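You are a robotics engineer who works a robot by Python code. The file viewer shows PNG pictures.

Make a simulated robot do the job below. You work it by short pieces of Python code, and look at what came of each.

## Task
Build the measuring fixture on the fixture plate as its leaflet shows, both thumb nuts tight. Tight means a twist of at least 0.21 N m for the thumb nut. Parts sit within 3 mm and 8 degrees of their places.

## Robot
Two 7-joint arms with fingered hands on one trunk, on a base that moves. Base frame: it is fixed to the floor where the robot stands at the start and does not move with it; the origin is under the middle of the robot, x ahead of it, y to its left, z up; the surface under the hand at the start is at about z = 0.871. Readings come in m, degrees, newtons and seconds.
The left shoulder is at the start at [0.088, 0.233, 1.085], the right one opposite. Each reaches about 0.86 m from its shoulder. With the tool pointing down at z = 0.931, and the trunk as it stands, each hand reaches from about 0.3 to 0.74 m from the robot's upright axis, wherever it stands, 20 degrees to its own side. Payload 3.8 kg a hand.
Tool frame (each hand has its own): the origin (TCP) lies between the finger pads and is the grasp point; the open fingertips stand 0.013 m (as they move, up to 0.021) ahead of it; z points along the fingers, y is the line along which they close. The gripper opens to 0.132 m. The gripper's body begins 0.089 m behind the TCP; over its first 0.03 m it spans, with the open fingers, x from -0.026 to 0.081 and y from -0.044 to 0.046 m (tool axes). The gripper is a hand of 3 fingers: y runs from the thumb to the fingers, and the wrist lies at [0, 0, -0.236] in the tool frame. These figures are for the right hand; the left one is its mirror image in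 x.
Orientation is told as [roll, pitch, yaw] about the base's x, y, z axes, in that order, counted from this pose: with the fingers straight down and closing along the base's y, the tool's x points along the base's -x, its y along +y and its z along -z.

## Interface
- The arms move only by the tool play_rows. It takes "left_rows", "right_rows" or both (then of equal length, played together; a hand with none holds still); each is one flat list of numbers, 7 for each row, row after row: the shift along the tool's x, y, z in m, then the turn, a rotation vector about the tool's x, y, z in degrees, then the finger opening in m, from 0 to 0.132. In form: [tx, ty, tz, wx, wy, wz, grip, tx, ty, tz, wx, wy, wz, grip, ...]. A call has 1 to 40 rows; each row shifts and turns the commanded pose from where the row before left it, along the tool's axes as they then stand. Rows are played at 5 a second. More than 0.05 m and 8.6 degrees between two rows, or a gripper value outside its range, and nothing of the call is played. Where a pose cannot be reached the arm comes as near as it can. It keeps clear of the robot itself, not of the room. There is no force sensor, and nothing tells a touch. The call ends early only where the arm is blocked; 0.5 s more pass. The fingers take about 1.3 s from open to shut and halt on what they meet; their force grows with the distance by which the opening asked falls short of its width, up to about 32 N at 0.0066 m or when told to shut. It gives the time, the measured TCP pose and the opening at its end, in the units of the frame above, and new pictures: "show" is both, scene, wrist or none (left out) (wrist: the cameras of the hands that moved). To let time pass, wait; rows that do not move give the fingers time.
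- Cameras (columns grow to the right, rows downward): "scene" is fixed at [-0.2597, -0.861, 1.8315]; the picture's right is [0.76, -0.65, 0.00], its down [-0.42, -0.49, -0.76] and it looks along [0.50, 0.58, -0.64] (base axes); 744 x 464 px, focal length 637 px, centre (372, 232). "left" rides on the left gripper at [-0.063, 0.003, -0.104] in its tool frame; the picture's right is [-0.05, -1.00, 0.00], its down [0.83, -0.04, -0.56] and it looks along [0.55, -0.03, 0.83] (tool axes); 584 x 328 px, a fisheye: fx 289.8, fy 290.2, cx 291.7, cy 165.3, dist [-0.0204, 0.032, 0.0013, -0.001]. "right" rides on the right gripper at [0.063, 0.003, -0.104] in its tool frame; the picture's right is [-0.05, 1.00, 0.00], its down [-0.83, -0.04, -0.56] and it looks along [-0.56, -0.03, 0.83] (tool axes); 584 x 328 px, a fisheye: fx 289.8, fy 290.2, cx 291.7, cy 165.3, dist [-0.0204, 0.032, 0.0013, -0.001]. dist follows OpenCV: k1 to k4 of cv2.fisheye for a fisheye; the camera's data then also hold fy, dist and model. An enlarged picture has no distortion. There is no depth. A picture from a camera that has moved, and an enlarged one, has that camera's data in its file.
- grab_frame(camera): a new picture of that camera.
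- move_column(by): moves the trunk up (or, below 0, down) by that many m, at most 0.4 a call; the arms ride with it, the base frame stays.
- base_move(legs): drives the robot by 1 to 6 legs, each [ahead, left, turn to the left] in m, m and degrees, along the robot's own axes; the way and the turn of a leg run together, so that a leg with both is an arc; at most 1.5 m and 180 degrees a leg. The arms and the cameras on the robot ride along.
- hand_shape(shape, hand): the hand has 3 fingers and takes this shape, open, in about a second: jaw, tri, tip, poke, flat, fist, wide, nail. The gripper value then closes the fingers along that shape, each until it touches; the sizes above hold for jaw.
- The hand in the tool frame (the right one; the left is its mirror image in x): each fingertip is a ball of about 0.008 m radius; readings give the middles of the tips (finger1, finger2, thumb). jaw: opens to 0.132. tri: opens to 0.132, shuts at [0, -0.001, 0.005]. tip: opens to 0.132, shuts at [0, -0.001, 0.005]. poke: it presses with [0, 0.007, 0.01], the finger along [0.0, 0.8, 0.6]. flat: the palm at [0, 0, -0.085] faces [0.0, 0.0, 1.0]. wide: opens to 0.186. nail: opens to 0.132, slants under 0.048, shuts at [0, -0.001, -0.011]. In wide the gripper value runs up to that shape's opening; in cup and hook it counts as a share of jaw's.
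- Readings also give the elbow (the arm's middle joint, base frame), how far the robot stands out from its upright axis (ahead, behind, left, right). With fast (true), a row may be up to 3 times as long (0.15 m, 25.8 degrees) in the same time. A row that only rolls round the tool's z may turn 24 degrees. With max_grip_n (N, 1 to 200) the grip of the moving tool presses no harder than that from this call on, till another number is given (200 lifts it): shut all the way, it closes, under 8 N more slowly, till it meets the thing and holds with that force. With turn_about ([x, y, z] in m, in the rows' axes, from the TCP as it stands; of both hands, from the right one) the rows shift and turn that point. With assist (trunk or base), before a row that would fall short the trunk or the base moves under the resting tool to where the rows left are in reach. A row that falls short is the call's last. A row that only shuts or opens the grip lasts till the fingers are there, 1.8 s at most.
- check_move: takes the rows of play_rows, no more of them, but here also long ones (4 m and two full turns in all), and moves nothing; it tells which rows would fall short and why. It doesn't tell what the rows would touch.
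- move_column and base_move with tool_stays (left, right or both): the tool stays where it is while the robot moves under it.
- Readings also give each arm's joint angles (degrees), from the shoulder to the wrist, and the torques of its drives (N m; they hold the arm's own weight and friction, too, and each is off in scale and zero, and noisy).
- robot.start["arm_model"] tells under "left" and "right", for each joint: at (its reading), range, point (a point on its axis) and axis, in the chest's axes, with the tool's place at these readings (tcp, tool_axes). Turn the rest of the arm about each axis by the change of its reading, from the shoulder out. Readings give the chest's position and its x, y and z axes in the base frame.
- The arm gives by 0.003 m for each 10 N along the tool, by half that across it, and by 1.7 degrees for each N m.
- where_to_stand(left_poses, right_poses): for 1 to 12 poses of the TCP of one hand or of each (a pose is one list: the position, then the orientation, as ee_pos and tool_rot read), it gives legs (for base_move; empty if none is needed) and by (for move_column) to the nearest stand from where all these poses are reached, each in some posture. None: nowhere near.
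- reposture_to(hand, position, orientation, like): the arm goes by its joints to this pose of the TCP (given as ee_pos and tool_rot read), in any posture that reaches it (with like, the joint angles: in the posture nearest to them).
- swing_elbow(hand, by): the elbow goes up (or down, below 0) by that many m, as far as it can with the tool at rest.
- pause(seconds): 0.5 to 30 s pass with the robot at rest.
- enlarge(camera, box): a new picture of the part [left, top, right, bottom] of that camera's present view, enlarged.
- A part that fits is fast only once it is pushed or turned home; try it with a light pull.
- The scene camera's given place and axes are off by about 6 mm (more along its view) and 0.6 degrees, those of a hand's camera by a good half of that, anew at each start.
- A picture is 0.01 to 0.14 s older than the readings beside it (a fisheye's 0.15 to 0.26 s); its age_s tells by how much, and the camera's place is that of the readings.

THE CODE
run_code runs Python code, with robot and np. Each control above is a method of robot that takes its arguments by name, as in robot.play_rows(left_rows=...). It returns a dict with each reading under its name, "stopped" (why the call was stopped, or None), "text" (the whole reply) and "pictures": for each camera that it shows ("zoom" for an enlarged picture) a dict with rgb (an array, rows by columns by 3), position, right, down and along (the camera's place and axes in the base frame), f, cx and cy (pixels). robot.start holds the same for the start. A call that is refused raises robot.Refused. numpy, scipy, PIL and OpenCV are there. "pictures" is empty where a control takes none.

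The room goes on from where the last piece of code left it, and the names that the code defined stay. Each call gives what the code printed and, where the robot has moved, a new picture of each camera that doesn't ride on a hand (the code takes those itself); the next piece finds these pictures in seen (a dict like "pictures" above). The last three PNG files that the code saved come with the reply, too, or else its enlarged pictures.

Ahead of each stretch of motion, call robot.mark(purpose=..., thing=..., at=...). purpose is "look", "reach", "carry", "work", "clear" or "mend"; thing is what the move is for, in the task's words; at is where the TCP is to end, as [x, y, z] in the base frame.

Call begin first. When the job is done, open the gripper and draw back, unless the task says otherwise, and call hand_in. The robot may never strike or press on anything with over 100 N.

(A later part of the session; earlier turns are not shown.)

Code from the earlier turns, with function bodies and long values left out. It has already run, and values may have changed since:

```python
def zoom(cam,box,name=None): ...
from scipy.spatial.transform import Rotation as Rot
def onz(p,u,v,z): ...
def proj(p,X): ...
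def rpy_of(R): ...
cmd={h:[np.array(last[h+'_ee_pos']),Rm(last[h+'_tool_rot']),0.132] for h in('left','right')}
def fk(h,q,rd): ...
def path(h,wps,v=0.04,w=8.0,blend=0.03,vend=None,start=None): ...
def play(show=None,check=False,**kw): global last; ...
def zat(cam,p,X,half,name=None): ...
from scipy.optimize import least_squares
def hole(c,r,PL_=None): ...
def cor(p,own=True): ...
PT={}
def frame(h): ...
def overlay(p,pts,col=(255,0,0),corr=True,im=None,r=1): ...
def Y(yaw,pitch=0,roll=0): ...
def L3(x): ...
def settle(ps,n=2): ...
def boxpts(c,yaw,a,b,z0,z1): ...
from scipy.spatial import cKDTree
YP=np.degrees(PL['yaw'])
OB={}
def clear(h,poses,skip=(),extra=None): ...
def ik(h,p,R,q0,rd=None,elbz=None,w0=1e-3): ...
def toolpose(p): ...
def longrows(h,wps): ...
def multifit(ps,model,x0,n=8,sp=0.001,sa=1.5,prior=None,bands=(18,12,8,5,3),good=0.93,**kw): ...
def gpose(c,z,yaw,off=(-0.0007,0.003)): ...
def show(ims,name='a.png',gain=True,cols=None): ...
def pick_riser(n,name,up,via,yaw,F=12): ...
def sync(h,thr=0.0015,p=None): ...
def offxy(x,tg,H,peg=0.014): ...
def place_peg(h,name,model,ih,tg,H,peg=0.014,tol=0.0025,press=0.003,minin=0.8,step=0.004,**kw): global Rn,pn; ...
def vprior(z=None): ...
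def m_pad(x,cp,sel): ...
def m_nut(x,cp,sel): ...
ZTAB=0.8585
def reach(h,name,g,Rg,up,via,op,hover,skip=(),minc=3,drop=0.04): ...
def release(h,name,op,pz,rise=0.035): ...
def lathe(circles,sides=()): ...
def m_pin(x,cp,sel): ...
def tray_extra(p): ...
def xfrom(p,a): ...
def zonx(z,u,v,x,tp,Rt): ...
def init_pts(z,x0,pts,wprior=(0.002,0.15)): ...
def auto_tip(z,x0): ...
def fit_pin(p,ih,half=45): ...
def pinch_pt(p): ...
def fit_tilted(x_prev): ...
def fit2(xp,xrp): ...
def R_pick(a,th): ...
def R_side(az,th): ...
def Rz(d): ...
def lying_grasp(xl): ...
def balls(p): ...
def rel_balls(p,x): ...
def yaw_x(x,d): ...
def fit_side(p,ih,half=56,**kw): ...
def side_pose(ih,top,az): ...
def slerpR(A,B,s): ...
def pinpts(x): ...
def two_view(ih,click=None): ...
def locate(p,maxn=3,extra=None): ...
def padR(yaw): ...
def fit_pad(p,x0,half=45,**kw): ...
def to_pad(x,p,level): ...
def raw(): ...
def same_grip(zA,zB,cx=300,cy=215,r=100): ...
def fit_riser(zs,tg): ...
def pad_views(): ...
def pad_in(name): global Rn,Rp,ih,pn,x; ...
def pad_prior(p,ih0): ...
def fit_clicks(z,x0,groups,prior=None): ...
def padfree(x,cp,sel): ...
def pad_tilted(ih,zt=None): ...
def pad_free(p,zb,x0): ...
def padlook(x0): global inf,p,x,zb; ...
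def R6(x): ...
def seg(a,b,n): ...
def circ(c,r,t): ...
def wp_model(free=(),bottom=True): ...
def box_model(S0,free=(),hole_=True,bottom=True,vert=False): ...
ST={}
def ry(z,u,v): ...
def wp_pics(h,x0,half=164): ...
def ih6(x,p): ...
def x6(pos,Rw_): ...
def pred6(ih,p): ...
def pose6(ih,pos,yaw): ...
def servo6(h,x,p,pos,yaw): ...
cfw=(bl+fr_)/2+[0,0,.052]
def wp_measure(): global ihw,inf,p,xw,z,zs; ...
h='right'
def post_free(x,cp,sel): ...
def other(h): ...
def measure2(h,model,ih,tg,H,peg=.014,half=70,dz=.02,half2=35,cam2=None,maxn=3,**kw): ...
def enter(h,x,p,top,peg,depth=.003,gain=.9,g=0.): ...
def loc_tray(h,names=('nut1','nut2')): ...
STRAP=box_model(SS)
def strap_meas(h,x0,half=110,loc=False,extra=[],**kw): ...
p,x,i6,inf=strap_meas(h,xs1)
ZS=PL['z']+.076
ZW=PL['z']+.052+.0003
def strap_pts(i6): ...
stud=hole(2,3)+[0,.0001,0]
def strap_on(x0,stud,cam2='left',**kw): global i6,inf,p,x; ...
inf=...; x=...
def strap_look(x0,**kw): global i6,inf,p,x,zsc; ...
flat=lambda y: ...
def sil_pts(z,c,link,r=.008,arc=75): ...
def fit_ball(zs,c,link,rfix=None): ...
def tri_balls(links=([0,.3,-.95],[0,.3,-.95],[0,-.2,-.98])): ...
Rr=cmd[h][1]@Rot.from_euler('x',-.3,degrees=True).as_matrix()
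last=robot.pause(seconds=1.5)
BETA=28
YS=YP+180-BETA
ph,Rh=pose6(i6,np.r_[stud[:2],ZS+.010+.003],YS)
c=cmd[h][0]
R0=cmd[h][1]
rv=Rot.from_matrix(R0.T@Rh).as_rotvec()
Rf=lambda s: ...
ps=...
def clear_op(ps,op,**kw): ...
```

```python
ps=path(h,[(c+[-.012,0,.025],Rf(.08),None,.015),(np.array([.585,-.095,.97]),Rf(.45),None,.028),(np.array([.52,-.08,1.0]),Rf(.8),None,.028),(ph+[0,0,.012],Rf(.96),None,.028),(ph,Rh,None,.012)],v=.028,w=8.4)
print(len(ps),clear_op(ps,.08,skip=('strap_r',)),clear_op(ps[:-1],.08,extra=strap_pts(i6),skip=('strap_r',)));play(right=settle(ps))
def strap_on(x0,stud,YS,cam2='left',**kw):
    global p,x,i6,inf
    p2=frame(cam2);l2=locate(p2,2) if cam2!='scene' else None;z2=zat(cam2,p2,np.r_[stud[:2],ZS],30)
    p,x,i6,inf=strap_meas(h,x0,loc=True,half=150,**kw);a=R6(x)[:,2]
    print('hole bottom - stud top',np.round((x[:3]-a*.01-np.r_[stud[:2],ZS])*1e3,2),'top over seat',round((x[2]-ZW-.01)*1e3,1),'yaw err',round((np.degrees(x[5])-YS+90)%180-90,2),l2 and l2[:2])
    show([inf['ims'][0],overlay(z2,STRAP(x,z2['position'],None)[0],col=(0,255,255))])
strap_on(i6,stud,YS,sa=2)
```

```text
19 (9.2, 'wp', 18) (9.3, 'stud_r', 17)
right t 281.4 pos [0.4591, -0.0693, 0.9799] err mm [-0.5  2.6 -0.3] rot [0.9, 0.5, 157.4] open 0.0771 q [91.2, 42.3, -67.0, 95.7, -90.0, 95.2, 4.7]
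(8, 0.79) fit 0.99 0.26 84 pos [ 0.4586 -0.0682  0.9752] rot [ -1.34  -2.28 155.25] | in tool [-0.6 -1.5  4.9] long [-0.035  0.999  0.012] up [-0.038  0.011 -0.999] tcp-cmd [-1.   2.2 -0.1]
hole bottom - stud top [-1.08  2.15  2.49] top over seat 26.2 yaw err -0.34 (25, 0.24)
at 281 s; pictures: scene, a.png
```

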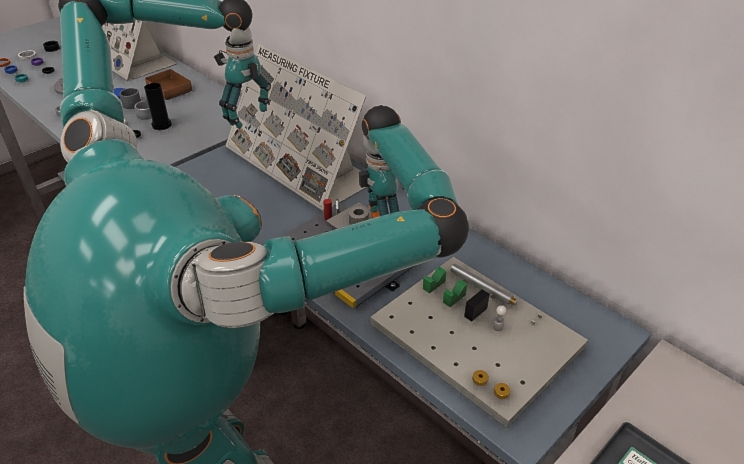

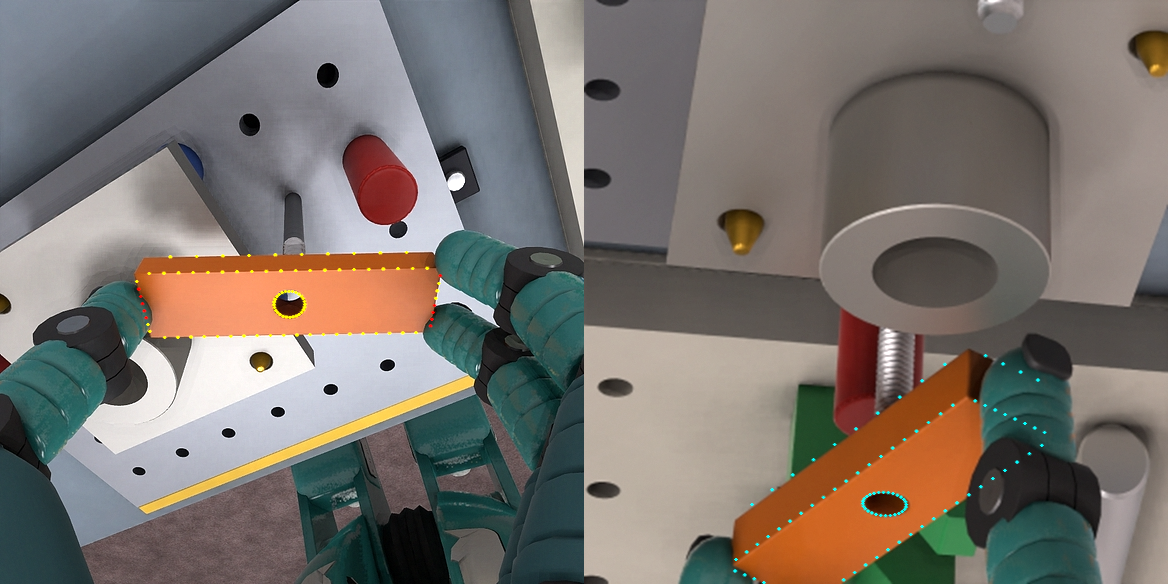

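```python
pn,Rn=servo6(h,x,p,np.r_[stud[:2],ZS+.010+.0012],np.degrees(x[5]));pn[:2]=cmd[h][0][:2]+(pn-cmd[h][0])[:2]*.9
robot.mark(purpose='work',thing='orange strap',at=L3(pn-[0,0,.02]))
play(right=settle([(pn,Rn,0.)],2));strap_on(i6,stud,YS,sa=2)
```

```text
right t 282.3 pos [0.4594, -0.0734, 0.9804] err mm [-1.7  0.7  1.5] rot [0.7, -2.0, 157.5] open 0.0771 q [90.4, 42.7, -66.3, 93.9, -88.2, 95.2, 2.4]
(8, 0.44) fit 0.98 0.3 84 pos [ 0.4609 -0.0719  0.9732] rot [ -0.2   -0.13 155.45] | in tool [-0.6 -1.5  4.8] long [-0.034  0.999  0.01 ] up [-0.038  0.009 -0.999] tcp-cmd [-0.1  0.6 -0.8]
hole bottom - stud top [ 0.81 -1.32  0.52] top over seat 24.2 yaw err -0.14 (24, 0.24)
at 282 s; pictures: scene, a.png
```

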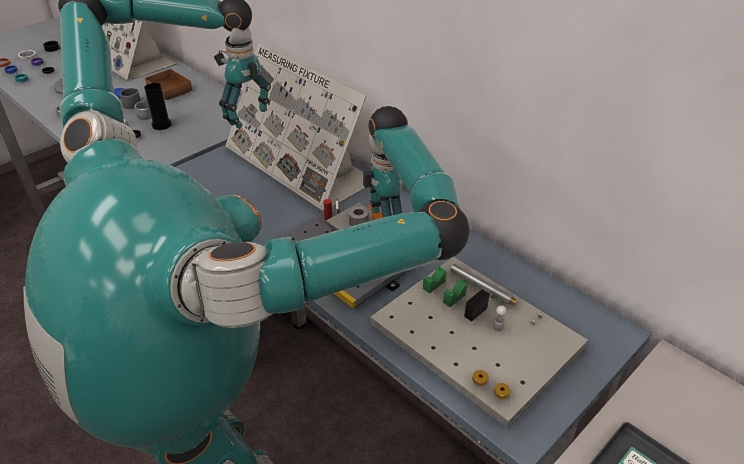

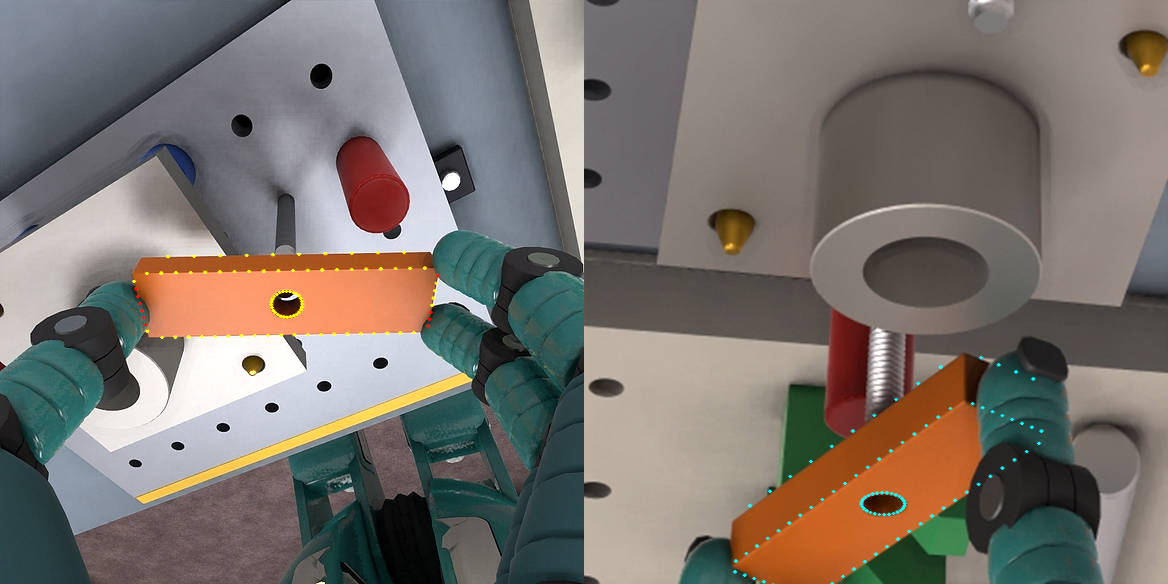

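```python
def strap_on(x0,stud,YS,cam2='left',use2=True,**kw):
    global p,x,i6,inf
    p2=frame(cam2);l2=locate(p2,2) if cam2!='scene' else None;z2=zat(cam2,p2,np.r_[stud[:2],ZS],30)
    p,x,i6,inf=strap_meas(h,x0,loc=True,half=150,extra=[z2] if use2 else [],**kw);a=R6(x)[:,2]
    print('hole bottom - stud top',np.round((x[:3]-a*.01-np.r_[stud[:2],ZS])*1e3,2),'top over seat',round((x[2]-ZW-.01)*1e3,1),'yaw err',round((np.degrees(x[5])-YS+90)%180-90,2),l2 and l2[:2])
    show(inf['ims'] if use2 else [inf['ims'][0],overlay(z2,STRAP(x,z2['position'],None)[0],col=(0,255,255))])
strap_on(i6,stud,YS,sa=1,n=4)
d=(stud-x[:3])[:2]*.7;c=cmd[h][0]+[*d,0];Rr=cmd[h][1];dz=x[2]-.01-ZS
play(right=settle([(c,Rr,0.),(c-[0,0,dz+.0005],Rr,0.),(c-[0,0,dz+.003],Rr,0.)],2));strap_on(i6,stud,YS,sa=1,n=4)
```

```text
(16, 0.34) fit 0.97 0.21 158 pos [ 0.4611 -0.0719  0.9735] rot [ -0.43  -0.56 155.48] | in tool [-0.4 -1.6  4.5] long [-0.033  0.999  0.009] up [-0.046  0.008 -0.999] tcp-cmd [-0.2  0.6 -0.8]
hole bottom - stud top [ 1.1  -1.33  0.79] top over seat 24.5 yaw err -0.1 (48, 0.21)
right t 283.4 pos [0.4585, -0.0719, 0.9774] err mm [-1.9  1.4  2.3] rot [0.7, -2.0, 157.5] open 0.0771 q [90.2, 42.5, -66.5, 94.0, -88.4, 94.9, 2.6]
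(7, 0.34) fit 0.98 0.28 164 pos [ 0.4596 -0.0706  0.9707] rot [ -0.43  -0.56 155.55] | in tool [-0.4 -1.6  4.5] long [-0.033  0.999  0.01 ] up [-0.047  0.008 -0.999] tcp-cmd [-1.   1.1  0.1]
hole bottom - stud top [-0.43 -0.05 -2.06] top over seat 21.6 yaw err -0.04 (25, 0.26)
at 283 s; pictures: scene, a.png
```

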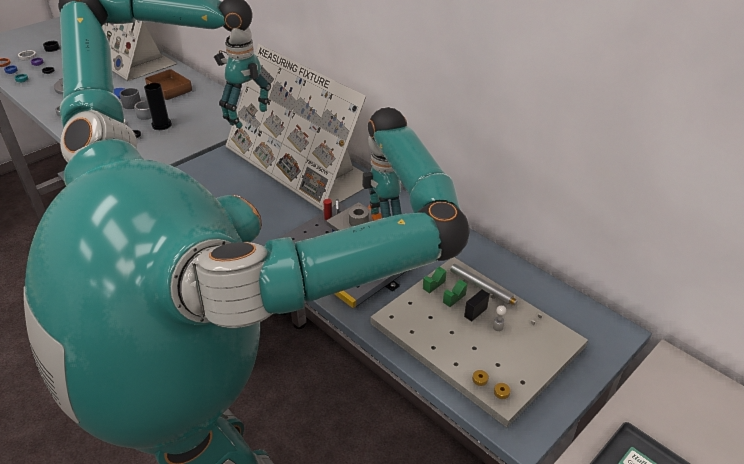

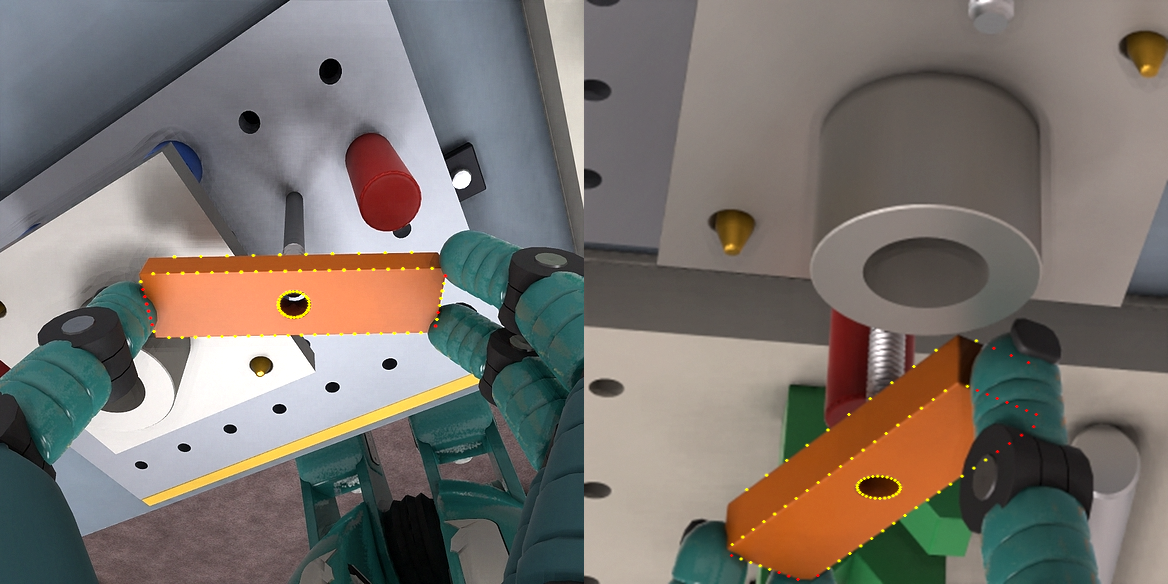

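```python
c=cmd[h][0]+[.0002,0,0]
play(right=settle([(c-[0,0,d],Rr,0.) for d in(.003,.007,.012,.0165,.019)],2));strap_on(i6,stud,YS,sa=1,n=4)
```

```text
right t 284.9 pos [0.4572, -0.0738, 0.9578] err mm [-3.4 -0.5  1.7] rot [0.7, -2.0, 157.5] open 0.0771 q [88.4, 42.3, -67.4, 94.5, -90.1, 93.3, 2.7]
(8, 0.34) fit 0.85 0.24 155 pos [ 0.4589 -0.071   0.9515] rot [ -0.54  -0.88 155.52] | in tool [-0.3 -1.8  4.5] long [-0.034  0.999  0.01 ] up [-0.053  0.008 -0.999] tcp-cmd [-1.9  0.5 -0.2]
hole bottom - stud top [ -0.99  -0.51 -21.25] top over seat 2.5 yaw err -0.06 (25, 0.24)
at 285 s; pictures: scene, a.png
```

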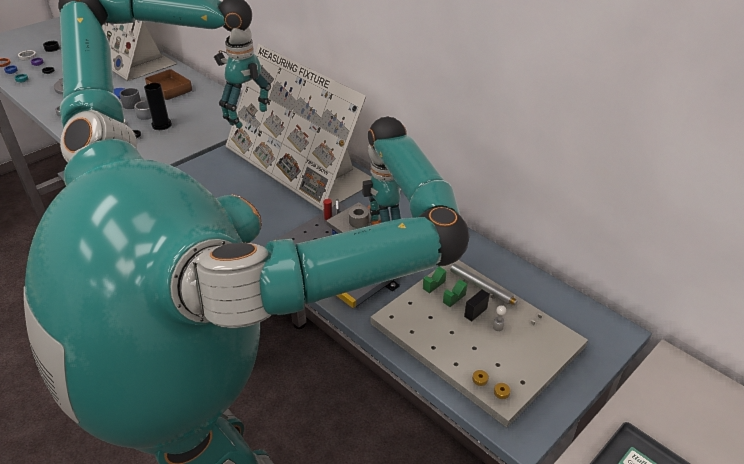

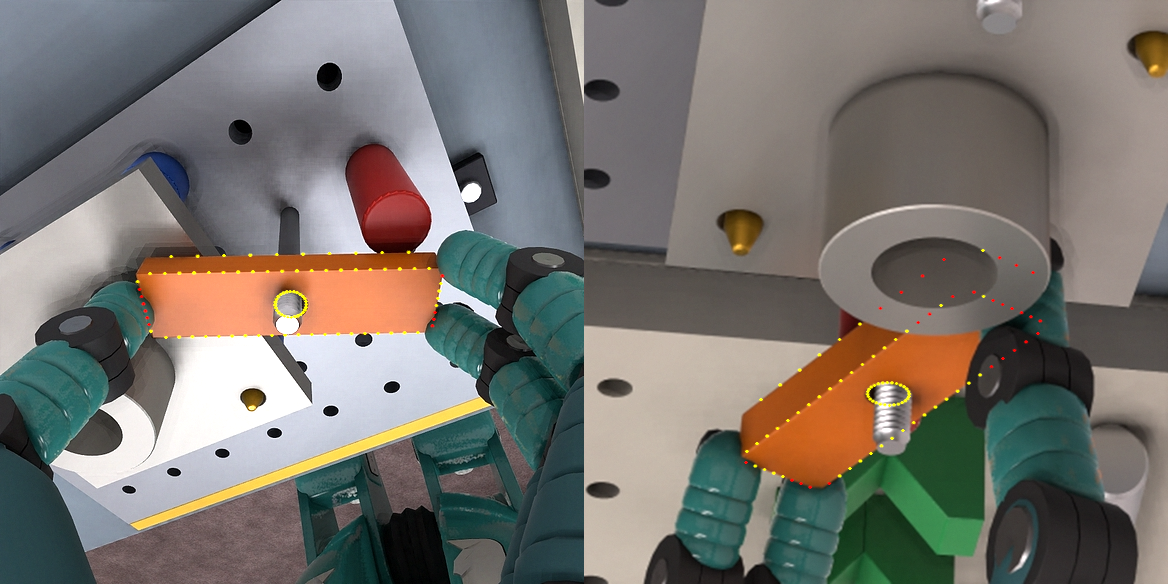

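```python
c=cmd[h][0]+[.0004,0,-.0018];Rr=cmd[h][1]
play(right=[(c,Rr,0.),(c,Rr,0.),(c,Rr,.088)])
def dirv(a): return np.array([np.cos(np.radians(a)),np.sin(np.radians(a)),0])
def push_pose(S,ang,side,yaw,tip,r=.032,gap=0.,z=None):
    b=np.r_[S[:2],ZW+.0072 if z is None else z]+dirv(ang)*r+dirv(ang+side*90)*(.011+.0073+gap);R=Y(yaw);return b-R@np.array(tip),R
tip=[.0115,.013,.0055];a0=YS+90;a1=YP+270
P0,R0=push_pose(stud,a0,-1,165,tip,gap=.005);print(P0)
OB['strap_r']=boxpts(stud,YS,.022,.084,ZW,ZW+.01)
ps=path(h,[(c+[0,0,.03],None,.088,.015),(P0+[0,0,.028],R0,.01),(P0,R0,.01,.012)],v=.02)
print(len(ps),clear(h,ps[2:]),clear(h,[push_pose(stud,a1,-1,175,tip)+(.01,)],skip=('strap_r',)),play(check=True,right=ps)[:30])
robot.mark(purpose='reach',thing='orange strap',at=L3(P0));play(right=settle(ps,2),max_grip_n=200)
strap_on(np.r_[stud[:2],ZW+.01,0,0,np.radians(YS)],stud,YP,sa=2,n=8,use2=False);print(last['right_fingertips'],np.round((balls(p)-x[:3])@R6(x)*1e3,1))
```

```text
right t 286.4 pos [0.4582, -0.0732, 0.9561] err mm [-2.8  0.1  1.8] rot [0.7, -2.0, 157.5] open 0.0866 q [88.3, 42.2, -67.6, 94.2, -90.3, 93.1, 2.5]
[ 0.4179 -0.0746  0.9517]
8 (2.9, 'strap_r', 5) (3.7, 'post2', 0) every row is in reach
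right fi
right t 288.8 pos [0.4145, -0.0737, 0.9521] err mm [-3.4  0.9  0.4] rot [0.1, 0.1, 165.2] open 0.0102 q [86.8, 45.1, -67.5, 107.0, -92.0, 92.5, 4.2]
None fit 0.93 0.21 91 pos [ 0.4597 -0.0719  0.9486] rot [  0.67  -1.36 155.19] | in tool [ 42.2 -13.7   1.6] long [-0.173  0.985  0.024] up [-0.02   0.021 -1.   ] tcp-cmd [-2.5  0.3 -1.5]
hole bottom - stud top [ -0.17  -1.19 -24.15] top over seat -0.5 yaw err -28.4 (25, 0.29)
[[0.0125, 0.0124, 0.0048], [-0.0115, 0.0112, 0.0042], [0.0007, -0.0133, 0.0046]] [[24.8 30.9 -2. ]
 [48.7 33.8 -1. ]
 [40.9  7.6 -2.1]]
at 289 s; pictures: scene, a.png
```

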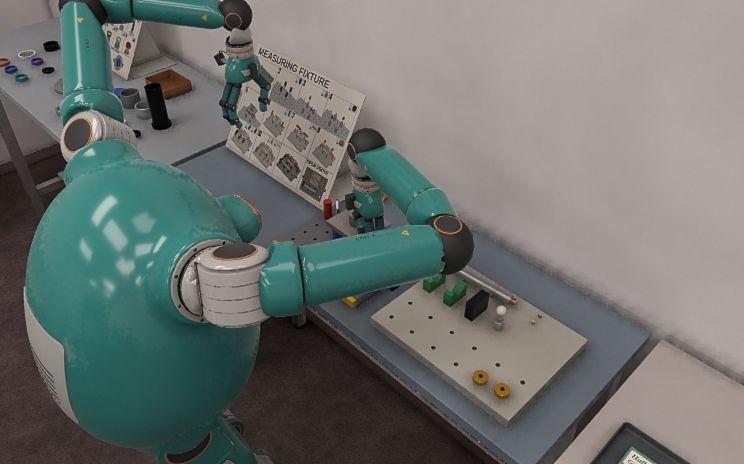

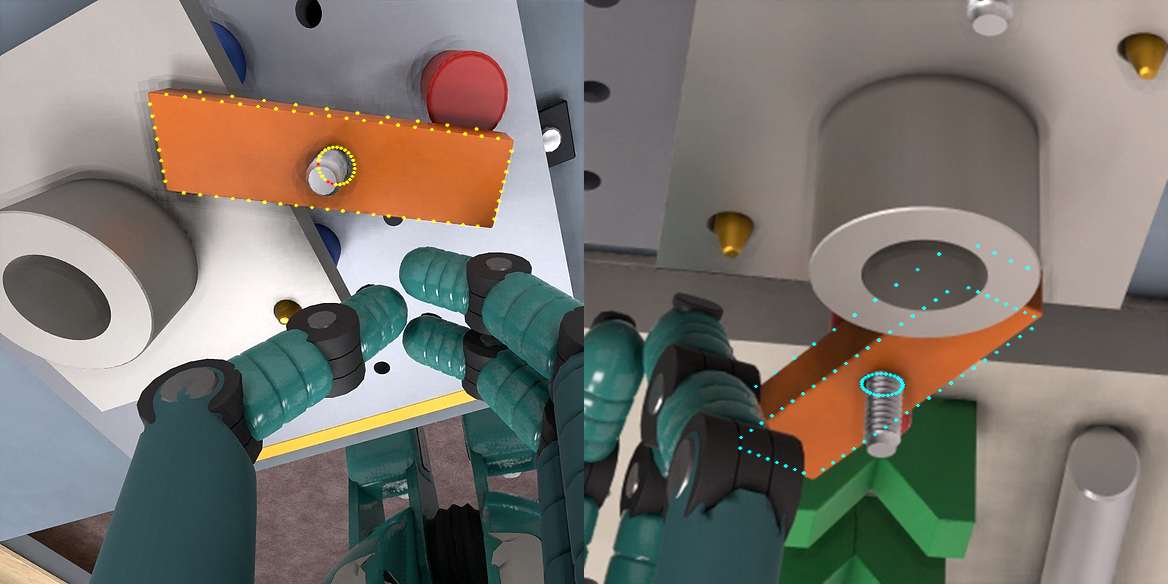

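```python
t,R=toolpose(p);off=cmd[h][0]-t;off[2]=cmd[h][0][2]-P0[2]+.0005
ps=[]
for s in(0,.25,.5,.75,.92,1):
    P_,R_=push_pose(stud,a0+(a1-1-a0)*s,-1,165+8*s,tip);ps.append((P_+off*[.7,1,1],R_,.01))
robot.mark(purpose='work',thing='orange strap',at=L3(ps[-1][0]));play(right=settle(ps,2))
strap_on(np.r_[stud[:2],ZW+.01,0,0,np.radians(YP+179)],stud,YP,sa=2,n=10,use2=False);print(np.round((balls(p)-x[:3])@R6(x)*1e3,1))
```

```text
right t 290.9 pos [0.4335, -0.0888, 0.9533] err mm [-1.7  0.6  1.1] rot [0.1, 0.0, 173.0] open 0.0091 q [86.7, 46.4, -67.3, 103.7, -91.7, 92.4, -8.2]
(5, 0.39) fit 0.91 0.2 92 pos [ 0.4606 -0.0716  0.9481] rot [  0.75  -0.6  181.46] | in tool [ 24.5 -19.1   4. ] long [0.147 0.989 0.015] up [-0.01   0.017 -1.   ] tcp-cmd [-1.2  1.8 -0. ]
hole bottom - stud top [  0.65  -0.9  -24.65] top over seat -0.9 yaw err -2.13 (25, 0.24)
[[16.3 30.1 -1.4]
 [41.1 26.6  0.6]
 [24.4  2.3 -0.2]]
at 291 s; pictures: scene, a.png
```

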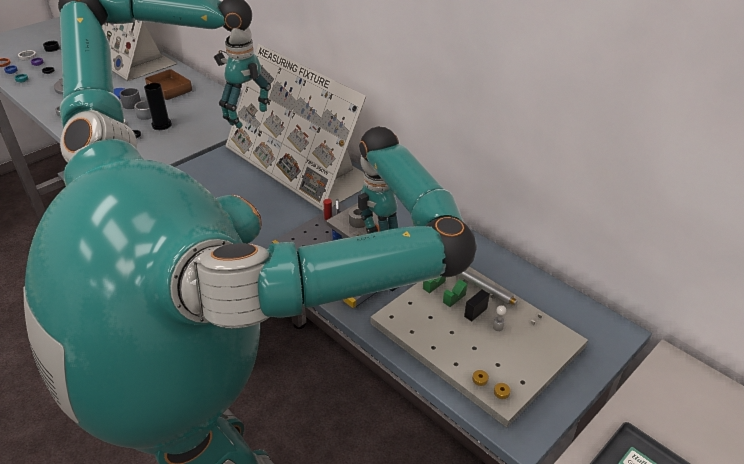

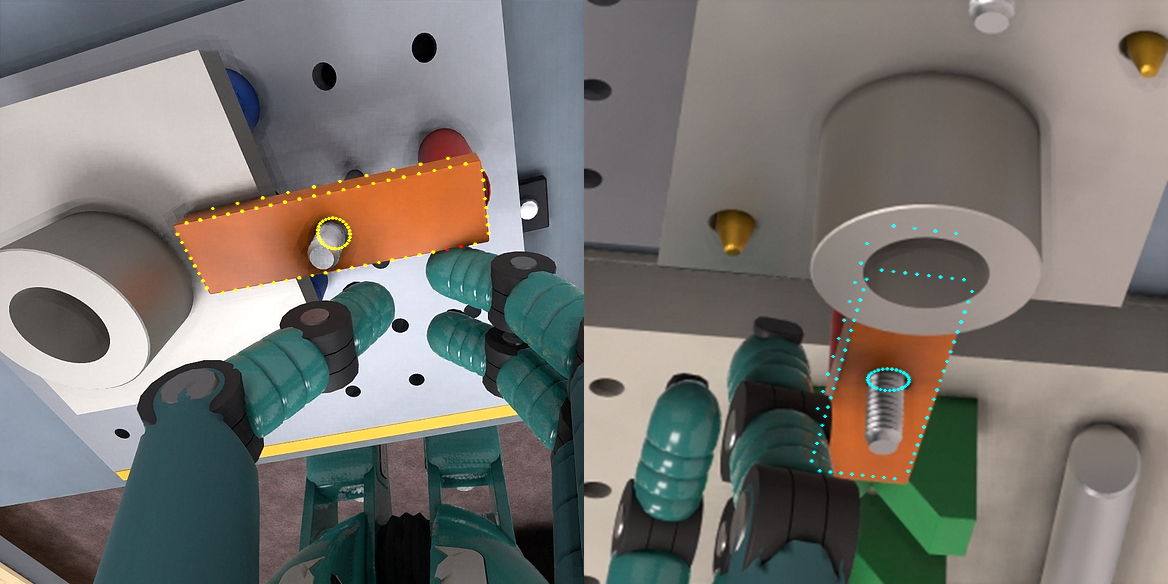

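```python
c=cmd[h][0]+dirv(YP)*.0016;Rr=cmd[h][1];play(right=settle([(c,Rr,.01)],1))
OB['strap_r']=boxpts(stud,YP,.022,.084,ZW,ZW+.01)
n1=PT['nut1'].copy();g,Rg=gpose(n1,n1[2]+.0005,268,off=(-.0012,.002))
ps=path(h,[(c+[-.006,0,.003],None,None,.008),(c+[-.012,0,.045],Y(180),.02,.025),(np.array([.39,-.27,1.0]),Y(230),.045),(g+[0,0,.07],Rg,.045),(g+[0,0,.03],Rg,.045,.02)],w=8.4)
tx=play(check=True,right=ps+[(g,Rg,.045)]);print(len(ps),clear(h,ps[1:]+[(g,Rg,.045)],skip=('nut1','tray')),tx[:60]);assert tx.startswith('every')
robot.mark(purpose='reach',thing='thumb nut',at=L3(g));play(right=settle(ps))
pl=frame('left');locate(pl,2);z2=zat('left',pl,np.r_[stud[:2],ZW+.01],30);zs=zat('scene',frame('scene'),cfw,42)
xr_,inf=multifit([zs,z2],STRAP,np.r_[stud[:2],ZW+.0098,0,0,np.radians(YP)],n=6,rot3=True,prior=flat);print(np.round((xr_[:3]-np.r_[stud[:2],ZW+.01])*1e3,1),np.degrees(xr_[5])-YP,inf['inl']);show(inf['ims'])
```

```text
right t 291.4 pos [0.4346, -0.0883, 0.9532] err mm [-2.2  1.   1. ] rot [0.1, 0.0, 173.0] open 0.01 q [86.7, 46.4, -67.3, 103.3, -91.7, 92.4, -8.4]
16 (13.8, 'strap_r', 0) every row is in reach
right fingertips at the last pose, as 
right t 295.1 pos [0.365, -0.4429, 0.9296] err mm [-0.3  0.9  1.7] rot [-0.1, -0.2, -92.0] open 0.0447 q [56.1, 100.6, -58.0, 112.5, -83.0, 74.2, -150.3]
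[ 0.7 -0.6 -0.4] 1.295785387074269 0.9
at 295 s; pictures: scene, a.png
```

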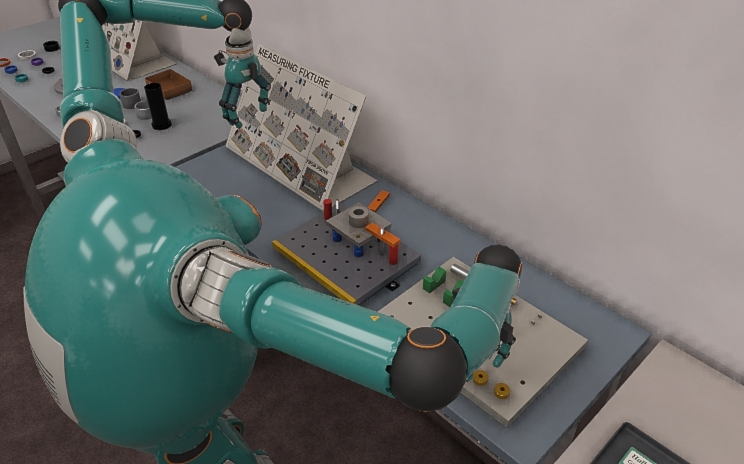

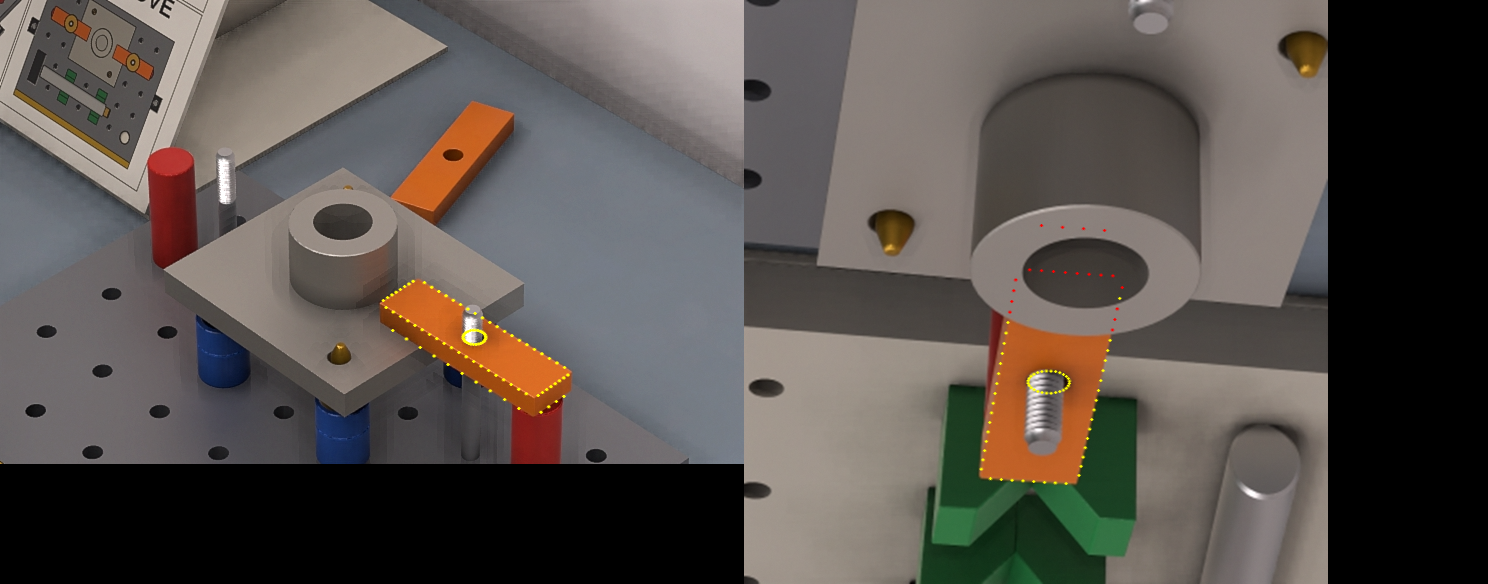

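```python
ps_=frame('scene');z1=zoom('scene',[215,30,395,215]);z1['cam']='scene';show([z1]);print(z1['rgb'].shape,OB['leaflet'].min(0),OB['leaflet'].max(0))
```

```text
(464, 744, 3) [0.415 0.155 0.871] [0.61 0.57 1.11]
at 295 s; pictures: a.png
```

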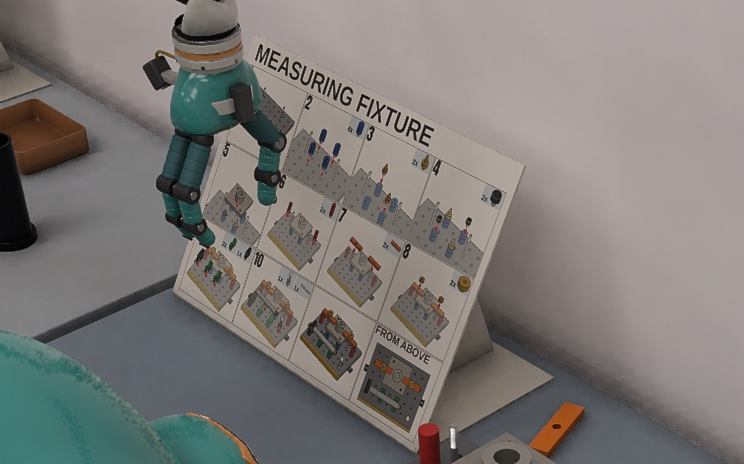

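```python
q=cor(z1);BL=onz(q,173,292,ZTAB+.002);BR=onz(q,417,453,ZTAB+.002);e=(BL-BR)/np.linalg.norm(BL-BR);nrm=np.array([e[1],-e[0],0])
s=least_squares(lambda y:np.r_[proj(q,BR+nrm*y[0]+[0,0,y[1]])-[524,164],proj(q,BL+nrm*y[0]+[0,0,y[1]])-[252,35]],[.15,.25]);v=nrm*s.x[0]+[0,0,s.x[1]];print(BL,BR,BR+v,s.fun,'foot corner',onz(q,553,378,ZTAB+.002),'gusset',onz(q,492,347,ZTAB+.003))
a,b=np.meshgrid(np.linspace(0,1,100),np.linspace(0,1,70));OB['leaflet']=BR+np.outer(a.ravel(),BL-BR)+np.outer(b.ravel(),v)
h='left';xl0=ST['sl'][:6].copy();xl0[2]=ZTAB+.0098;yg=np.degrees(xl0[5]);g,Rg=gpose(xl0,ZTAB+.0135,yg,off=(0,0));print(g,yg)
print('axis to leaflet',np.min(np.linalg.norm((OB['leaflet']-g)[:,:2],axis=1)),OB['leaflet'][np.argmin(np.linalg.norm((OB['leaflet']-g)[:,:2],axis=1))])
print(clear(h,[(g,Rg,.1)],skip=('strap_l',)),clear(h,[(g,Rg,.1)],skip=('strap_l','leaflet')))
print(robot.check_move(left_rows=longrows('left',[(np.array([.45,.12,1.08]),Y(30)),(np.array([.56,.085,1.02]),Y(-50)),(g+[0,0,.04],Rg),(g,Rg)]))['text'])
```

```text
[0.4508 0.5902 0.8605] [0.478  0.1702 0.8605] [0.6268 0.1798 1.1228] [-0.8865  0.821   0.9389 -1.    ] foot corner [0.6664 0.1792 0.8605] gusset [0.654  0.2653 0.8615]
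[0.6061 0.1048 0.872 ] -68.00899493925475
axis to leaflet 0.07352129239828774 [0.6009 0.1781 1.0772]
(17.2, 'leaflet', 0) (17.3, 'wall', 0)
every row is in reach
left fingertips at the last pose, as now bent (base frame): [[0.652, 0.111, 0.871], [0.643, 0.133, 0.871], [0.567, 0.09, 0.872]]
at 295 s; pictures: scene
```

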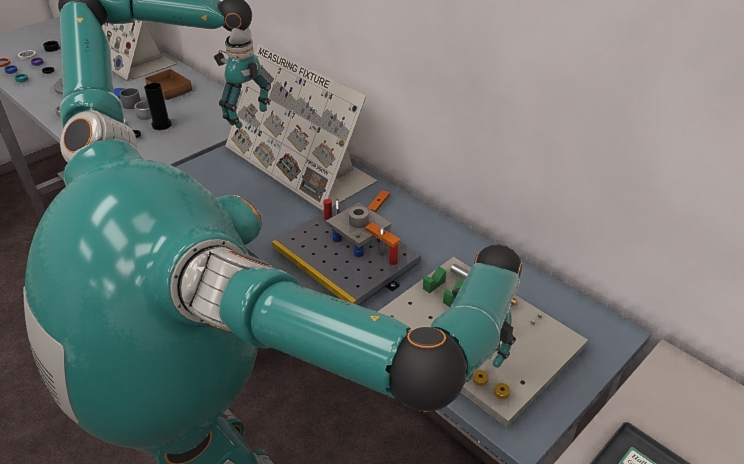

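```python
g,Rg=gpose(xl0,ZTAB+.0135,yg,off=(0.0005,0.001));sync(h,p=pl if pl['cam']=='left' else None)
ps=path(h,[(np.array([.44,.14,1.07]),Y(35),.085),(np.array([.54,.085,1.03]),Y(-35),.098),(g+[-.005,-.005,.075],Rg,.098),(g+[0,0,.018],Rg,.098,.018)],w=8.4)
def arm_clear(h,ps,names=('leaflet','wall')):
    q=np.array(last[h+'_joint angles']);T=cKDTree(np.vstack([OB[n] for n in names]));out=[]
    for P_,R_,_ in ps:
        q,e,el=ik(h,P_,R_,q);pts=fk(h,q,last)[2];s=np.linspace(0,1,15)[:,None];F=pts[5]+(pts[3]-pts[5])*s;out.append((T.query(F)[0]-(.043+.012*s[:,0])).min())
    return np.round(np.array(out)*1e3),np.round(q),np.round(el,3)
tx=play(check=True,left=ps+[(g,Rg,.098)]);print(len(ps),clear(h,ps+[(g,Rg,.098)],skip=('strap_l',)),tx[:40],arm_clear(h,ps+[(g,Rg,.098)]))
```

```text
re-based by [-1.6  2.4  1.1]
turn re-based by 0.6
25 (18.1, 'leaflet', 25) every row is in reach
left fingertips at (array([238., 234., 230., 226., 222., 218., 214., 209., 202., 191., 180., 168., 157., 146., 135., 124., 112.,  98.,  83.,  68.,  54.,  48.,  42.,  35.,  32.,
        27.]), array([  97.,   27.,  -98.,   46.,  -71.,   73., -123.]), array([0.355, 0.248, 1.186]))
at 295 s; pictures: scene
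```

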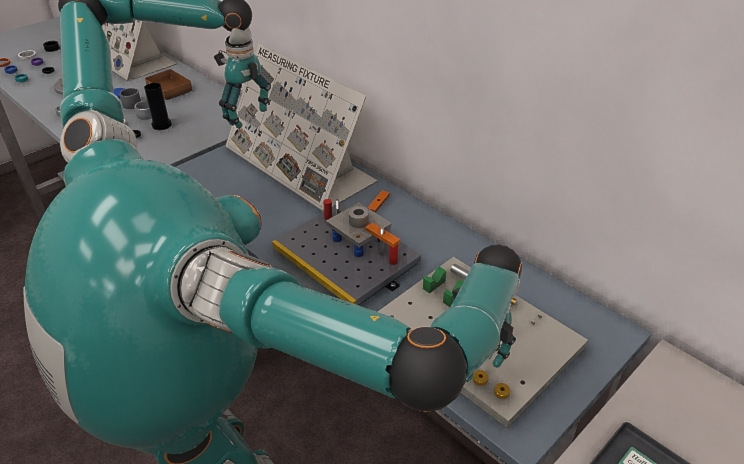

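```python
robot.mark(purpose='reach',thing='orange strap',at=L3(g));play(left=settle(ps,3),max_grip_n=200)
strap_look(xl0,n=10,sp=.0015,sa=2,half=164,prior=flat);tri_balls();print(last['stands out'],last['left_elbow'])
```

```text
left t 300.8 pos [0.6066, 0.1016, 0.8886] err mm [ 1.2 -2.3 -1.4] rot [-0.3, -0.2, -68.2] open 0.0975 q [98.0, 27.0, -95.9, 45.3, -72.0, 75.3, -122.8]
None fit 1.0 0.13 94 pos [0.6042 0.1051 0.869 ] rot [  0.04  -0.   -67.86] | in tool [ 2.9 -0.7 18. ] long [ 0.006  1.    -0.001] up [-0.009 -0.001 -1.   ] tcp-cmd [ 0.5 -1.1 -3. ]
[[-0.012, 0.0552, 0.0062], [0.0123, 0.0569, 0.0061], [0.0003, -0.0582, 0.0048]] balls in strap frame [[15.2, 55.9, 11.9], [-9.1, 57.7, 11.7], [2.2, -57.5, 13.3]]
[14.69 56.19 14.21] res 0.09 tool [-11.5  55.5   3.8]
[-8.41 57.09 13.65] res 0.08 tool [11.6 56.3  4.2]
[  2.36 -57.92  15.1 ] res 0.12 tool [  0.1 -58.7   3. ]
[0.683, 0.28, 0.327, 0.622] [0.357, 0.2482, 1.1904]
at 301 s; pictures: scene, a.png
```

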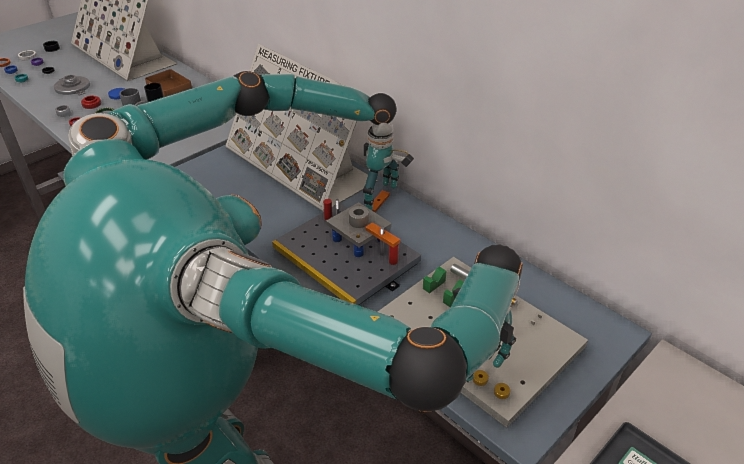

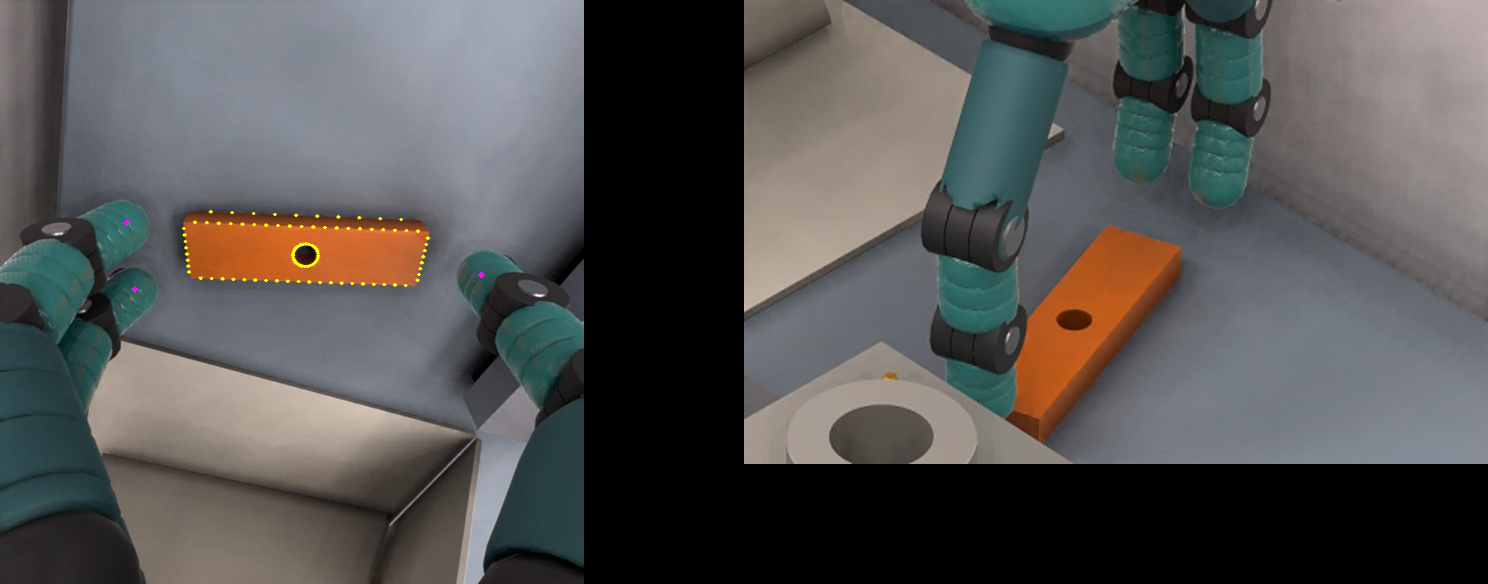

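```python
t,R=toolpose(p);Rr=cmd[h][1];g2=cmd[h][0]+R@np.array([.0027,-.0005,0])+[0,0,-.0152]
ps=[(g2+[0,0,d],Rr,.096) for d in(.011,.005,.0015,0)];play(left=settle(ps,2))
strap_look(x,n=6,sp=.0015,sa=1,half=164,prior=flat);tri_balls()
```

```text
left t 302.1 pos [0.6025, 0.1031, 0.8747] err mm [-1.4 -3.2 -0.1] rot [-0.3, -0.1, -68.2] open 0.0982 q [96.8, 27.3, -96.2, 46.5, -72.6, 73.8, -122.0]
None fit 1.0 0.14 94 pos [0.6043 0.1033 0.8686] rot [  0.04  -0.   -67.97] | in tool [-0.3  1.9  3.2] long [ 0.005  1.    -0.002] up [-0.009 -0.001 -1.   ] tcp-cmd [-1.5 -3.4 -3. ]
[[-0.012, 0.0552, 0.0062], [0.0116, 0.0564, 0.0062], [-0.0002, -0.0569, 0.0035]] balls in strap frame [[12.0, 53.2, -3.0], [-11.6, 54.5, -3.2], [-0.4, -58.8, -0.2]]
[12.18 52.55  0.02] res 0.17 tool [-12.2  54.6   3.2]
[-11.35  53.55  -0.1 ] res 0.18 tool [11.3 55.4  3.1]
[ -5.97 -64.48 -10.59] res 0.11 tool [  5.5 -62.5  13.8]
at 302 s; pictures: scene, a.png
```

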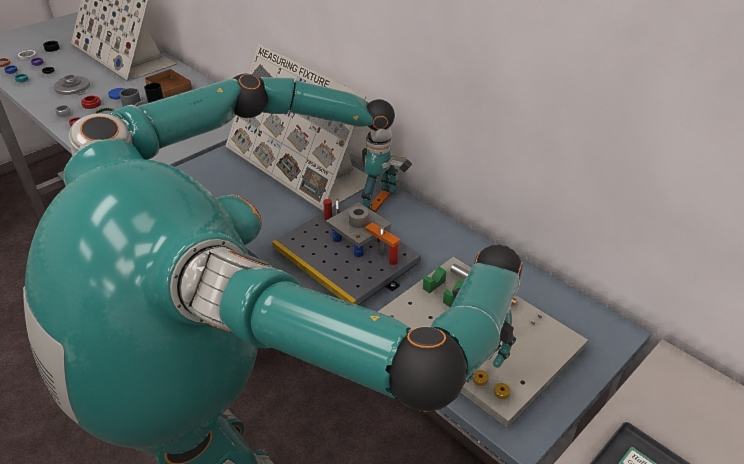

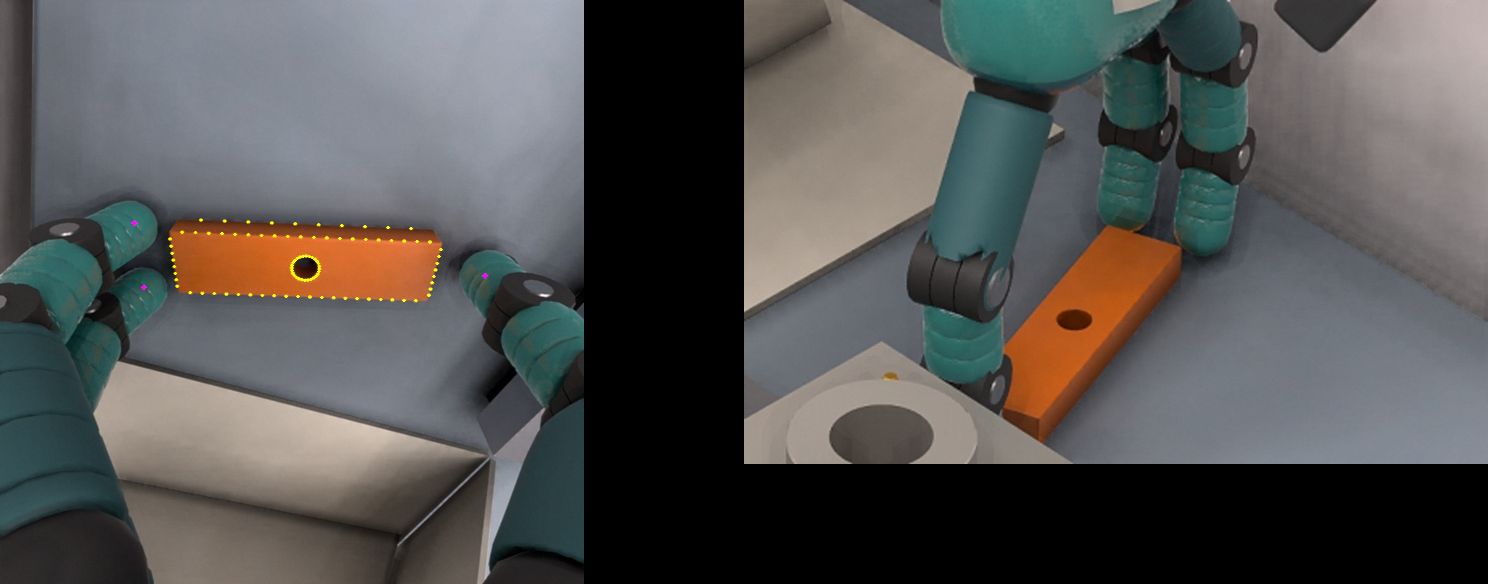

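```python
c=cmd[h][0]+[0,0,-.0006];R2=Rr@Rot.from_euler('x',-.4,degrees=True).as_matrix()
play(left=settle([(c,Rr,.096),(c,Rr,0.),(c,Rr,0.),(c,Rr,0.),(c-[0,0,.0015],R2,0.),(c-[0,0,.0032],R2,0.)],2),max_grip_n=2.5);Rr=R2
strap_look(x,n=6,sp=.0015,sa=1,half=164,prior=flat);tri_balls()
```

```text
left t 304.8 pos [0.603, 0.1026, 0.8733] err mm [-0.9 -3.7  2.3] rot [0.4, 0.0, -68.3] open 0.0803 q [96.8, 26.9, -96.5, 46.3, -73.1, 73.5, -121.7]
None fit 0.97 0.17 91 pos [0.6029 0.1041 0.8702] rot [  0.06  -0.01 -67.8 ] | in tool [ 0.6 -1.7  2.1] long [0.008 1.    0.009] up [-0.006  0.009 -1.   ] tcp-cmd [ 0.8 -2.   1.3]
[[-0.0128, 0.047, 0.0037], [0.0115, 0.0465, 0.0052], [-0.0005, -0.0506, 0.0034]] balls in strap frame [[13.8, 48.6, -1.0], [-10.5, 48.3, -2.7], [0.7, -48.9, -1.7]]
[13.12 48.05 -1.15] res 0.18 tool [-12.2  46.4   3.8]
[-10.76  49.21  -0.19] res 0.26 tool [11.7 47.4  2.7]
[ 65.64  -1.6  113.24] res 0.0 tool [ -65.7   -1.8 -110.7]
at 305 s; pictures: scene, a.png
```

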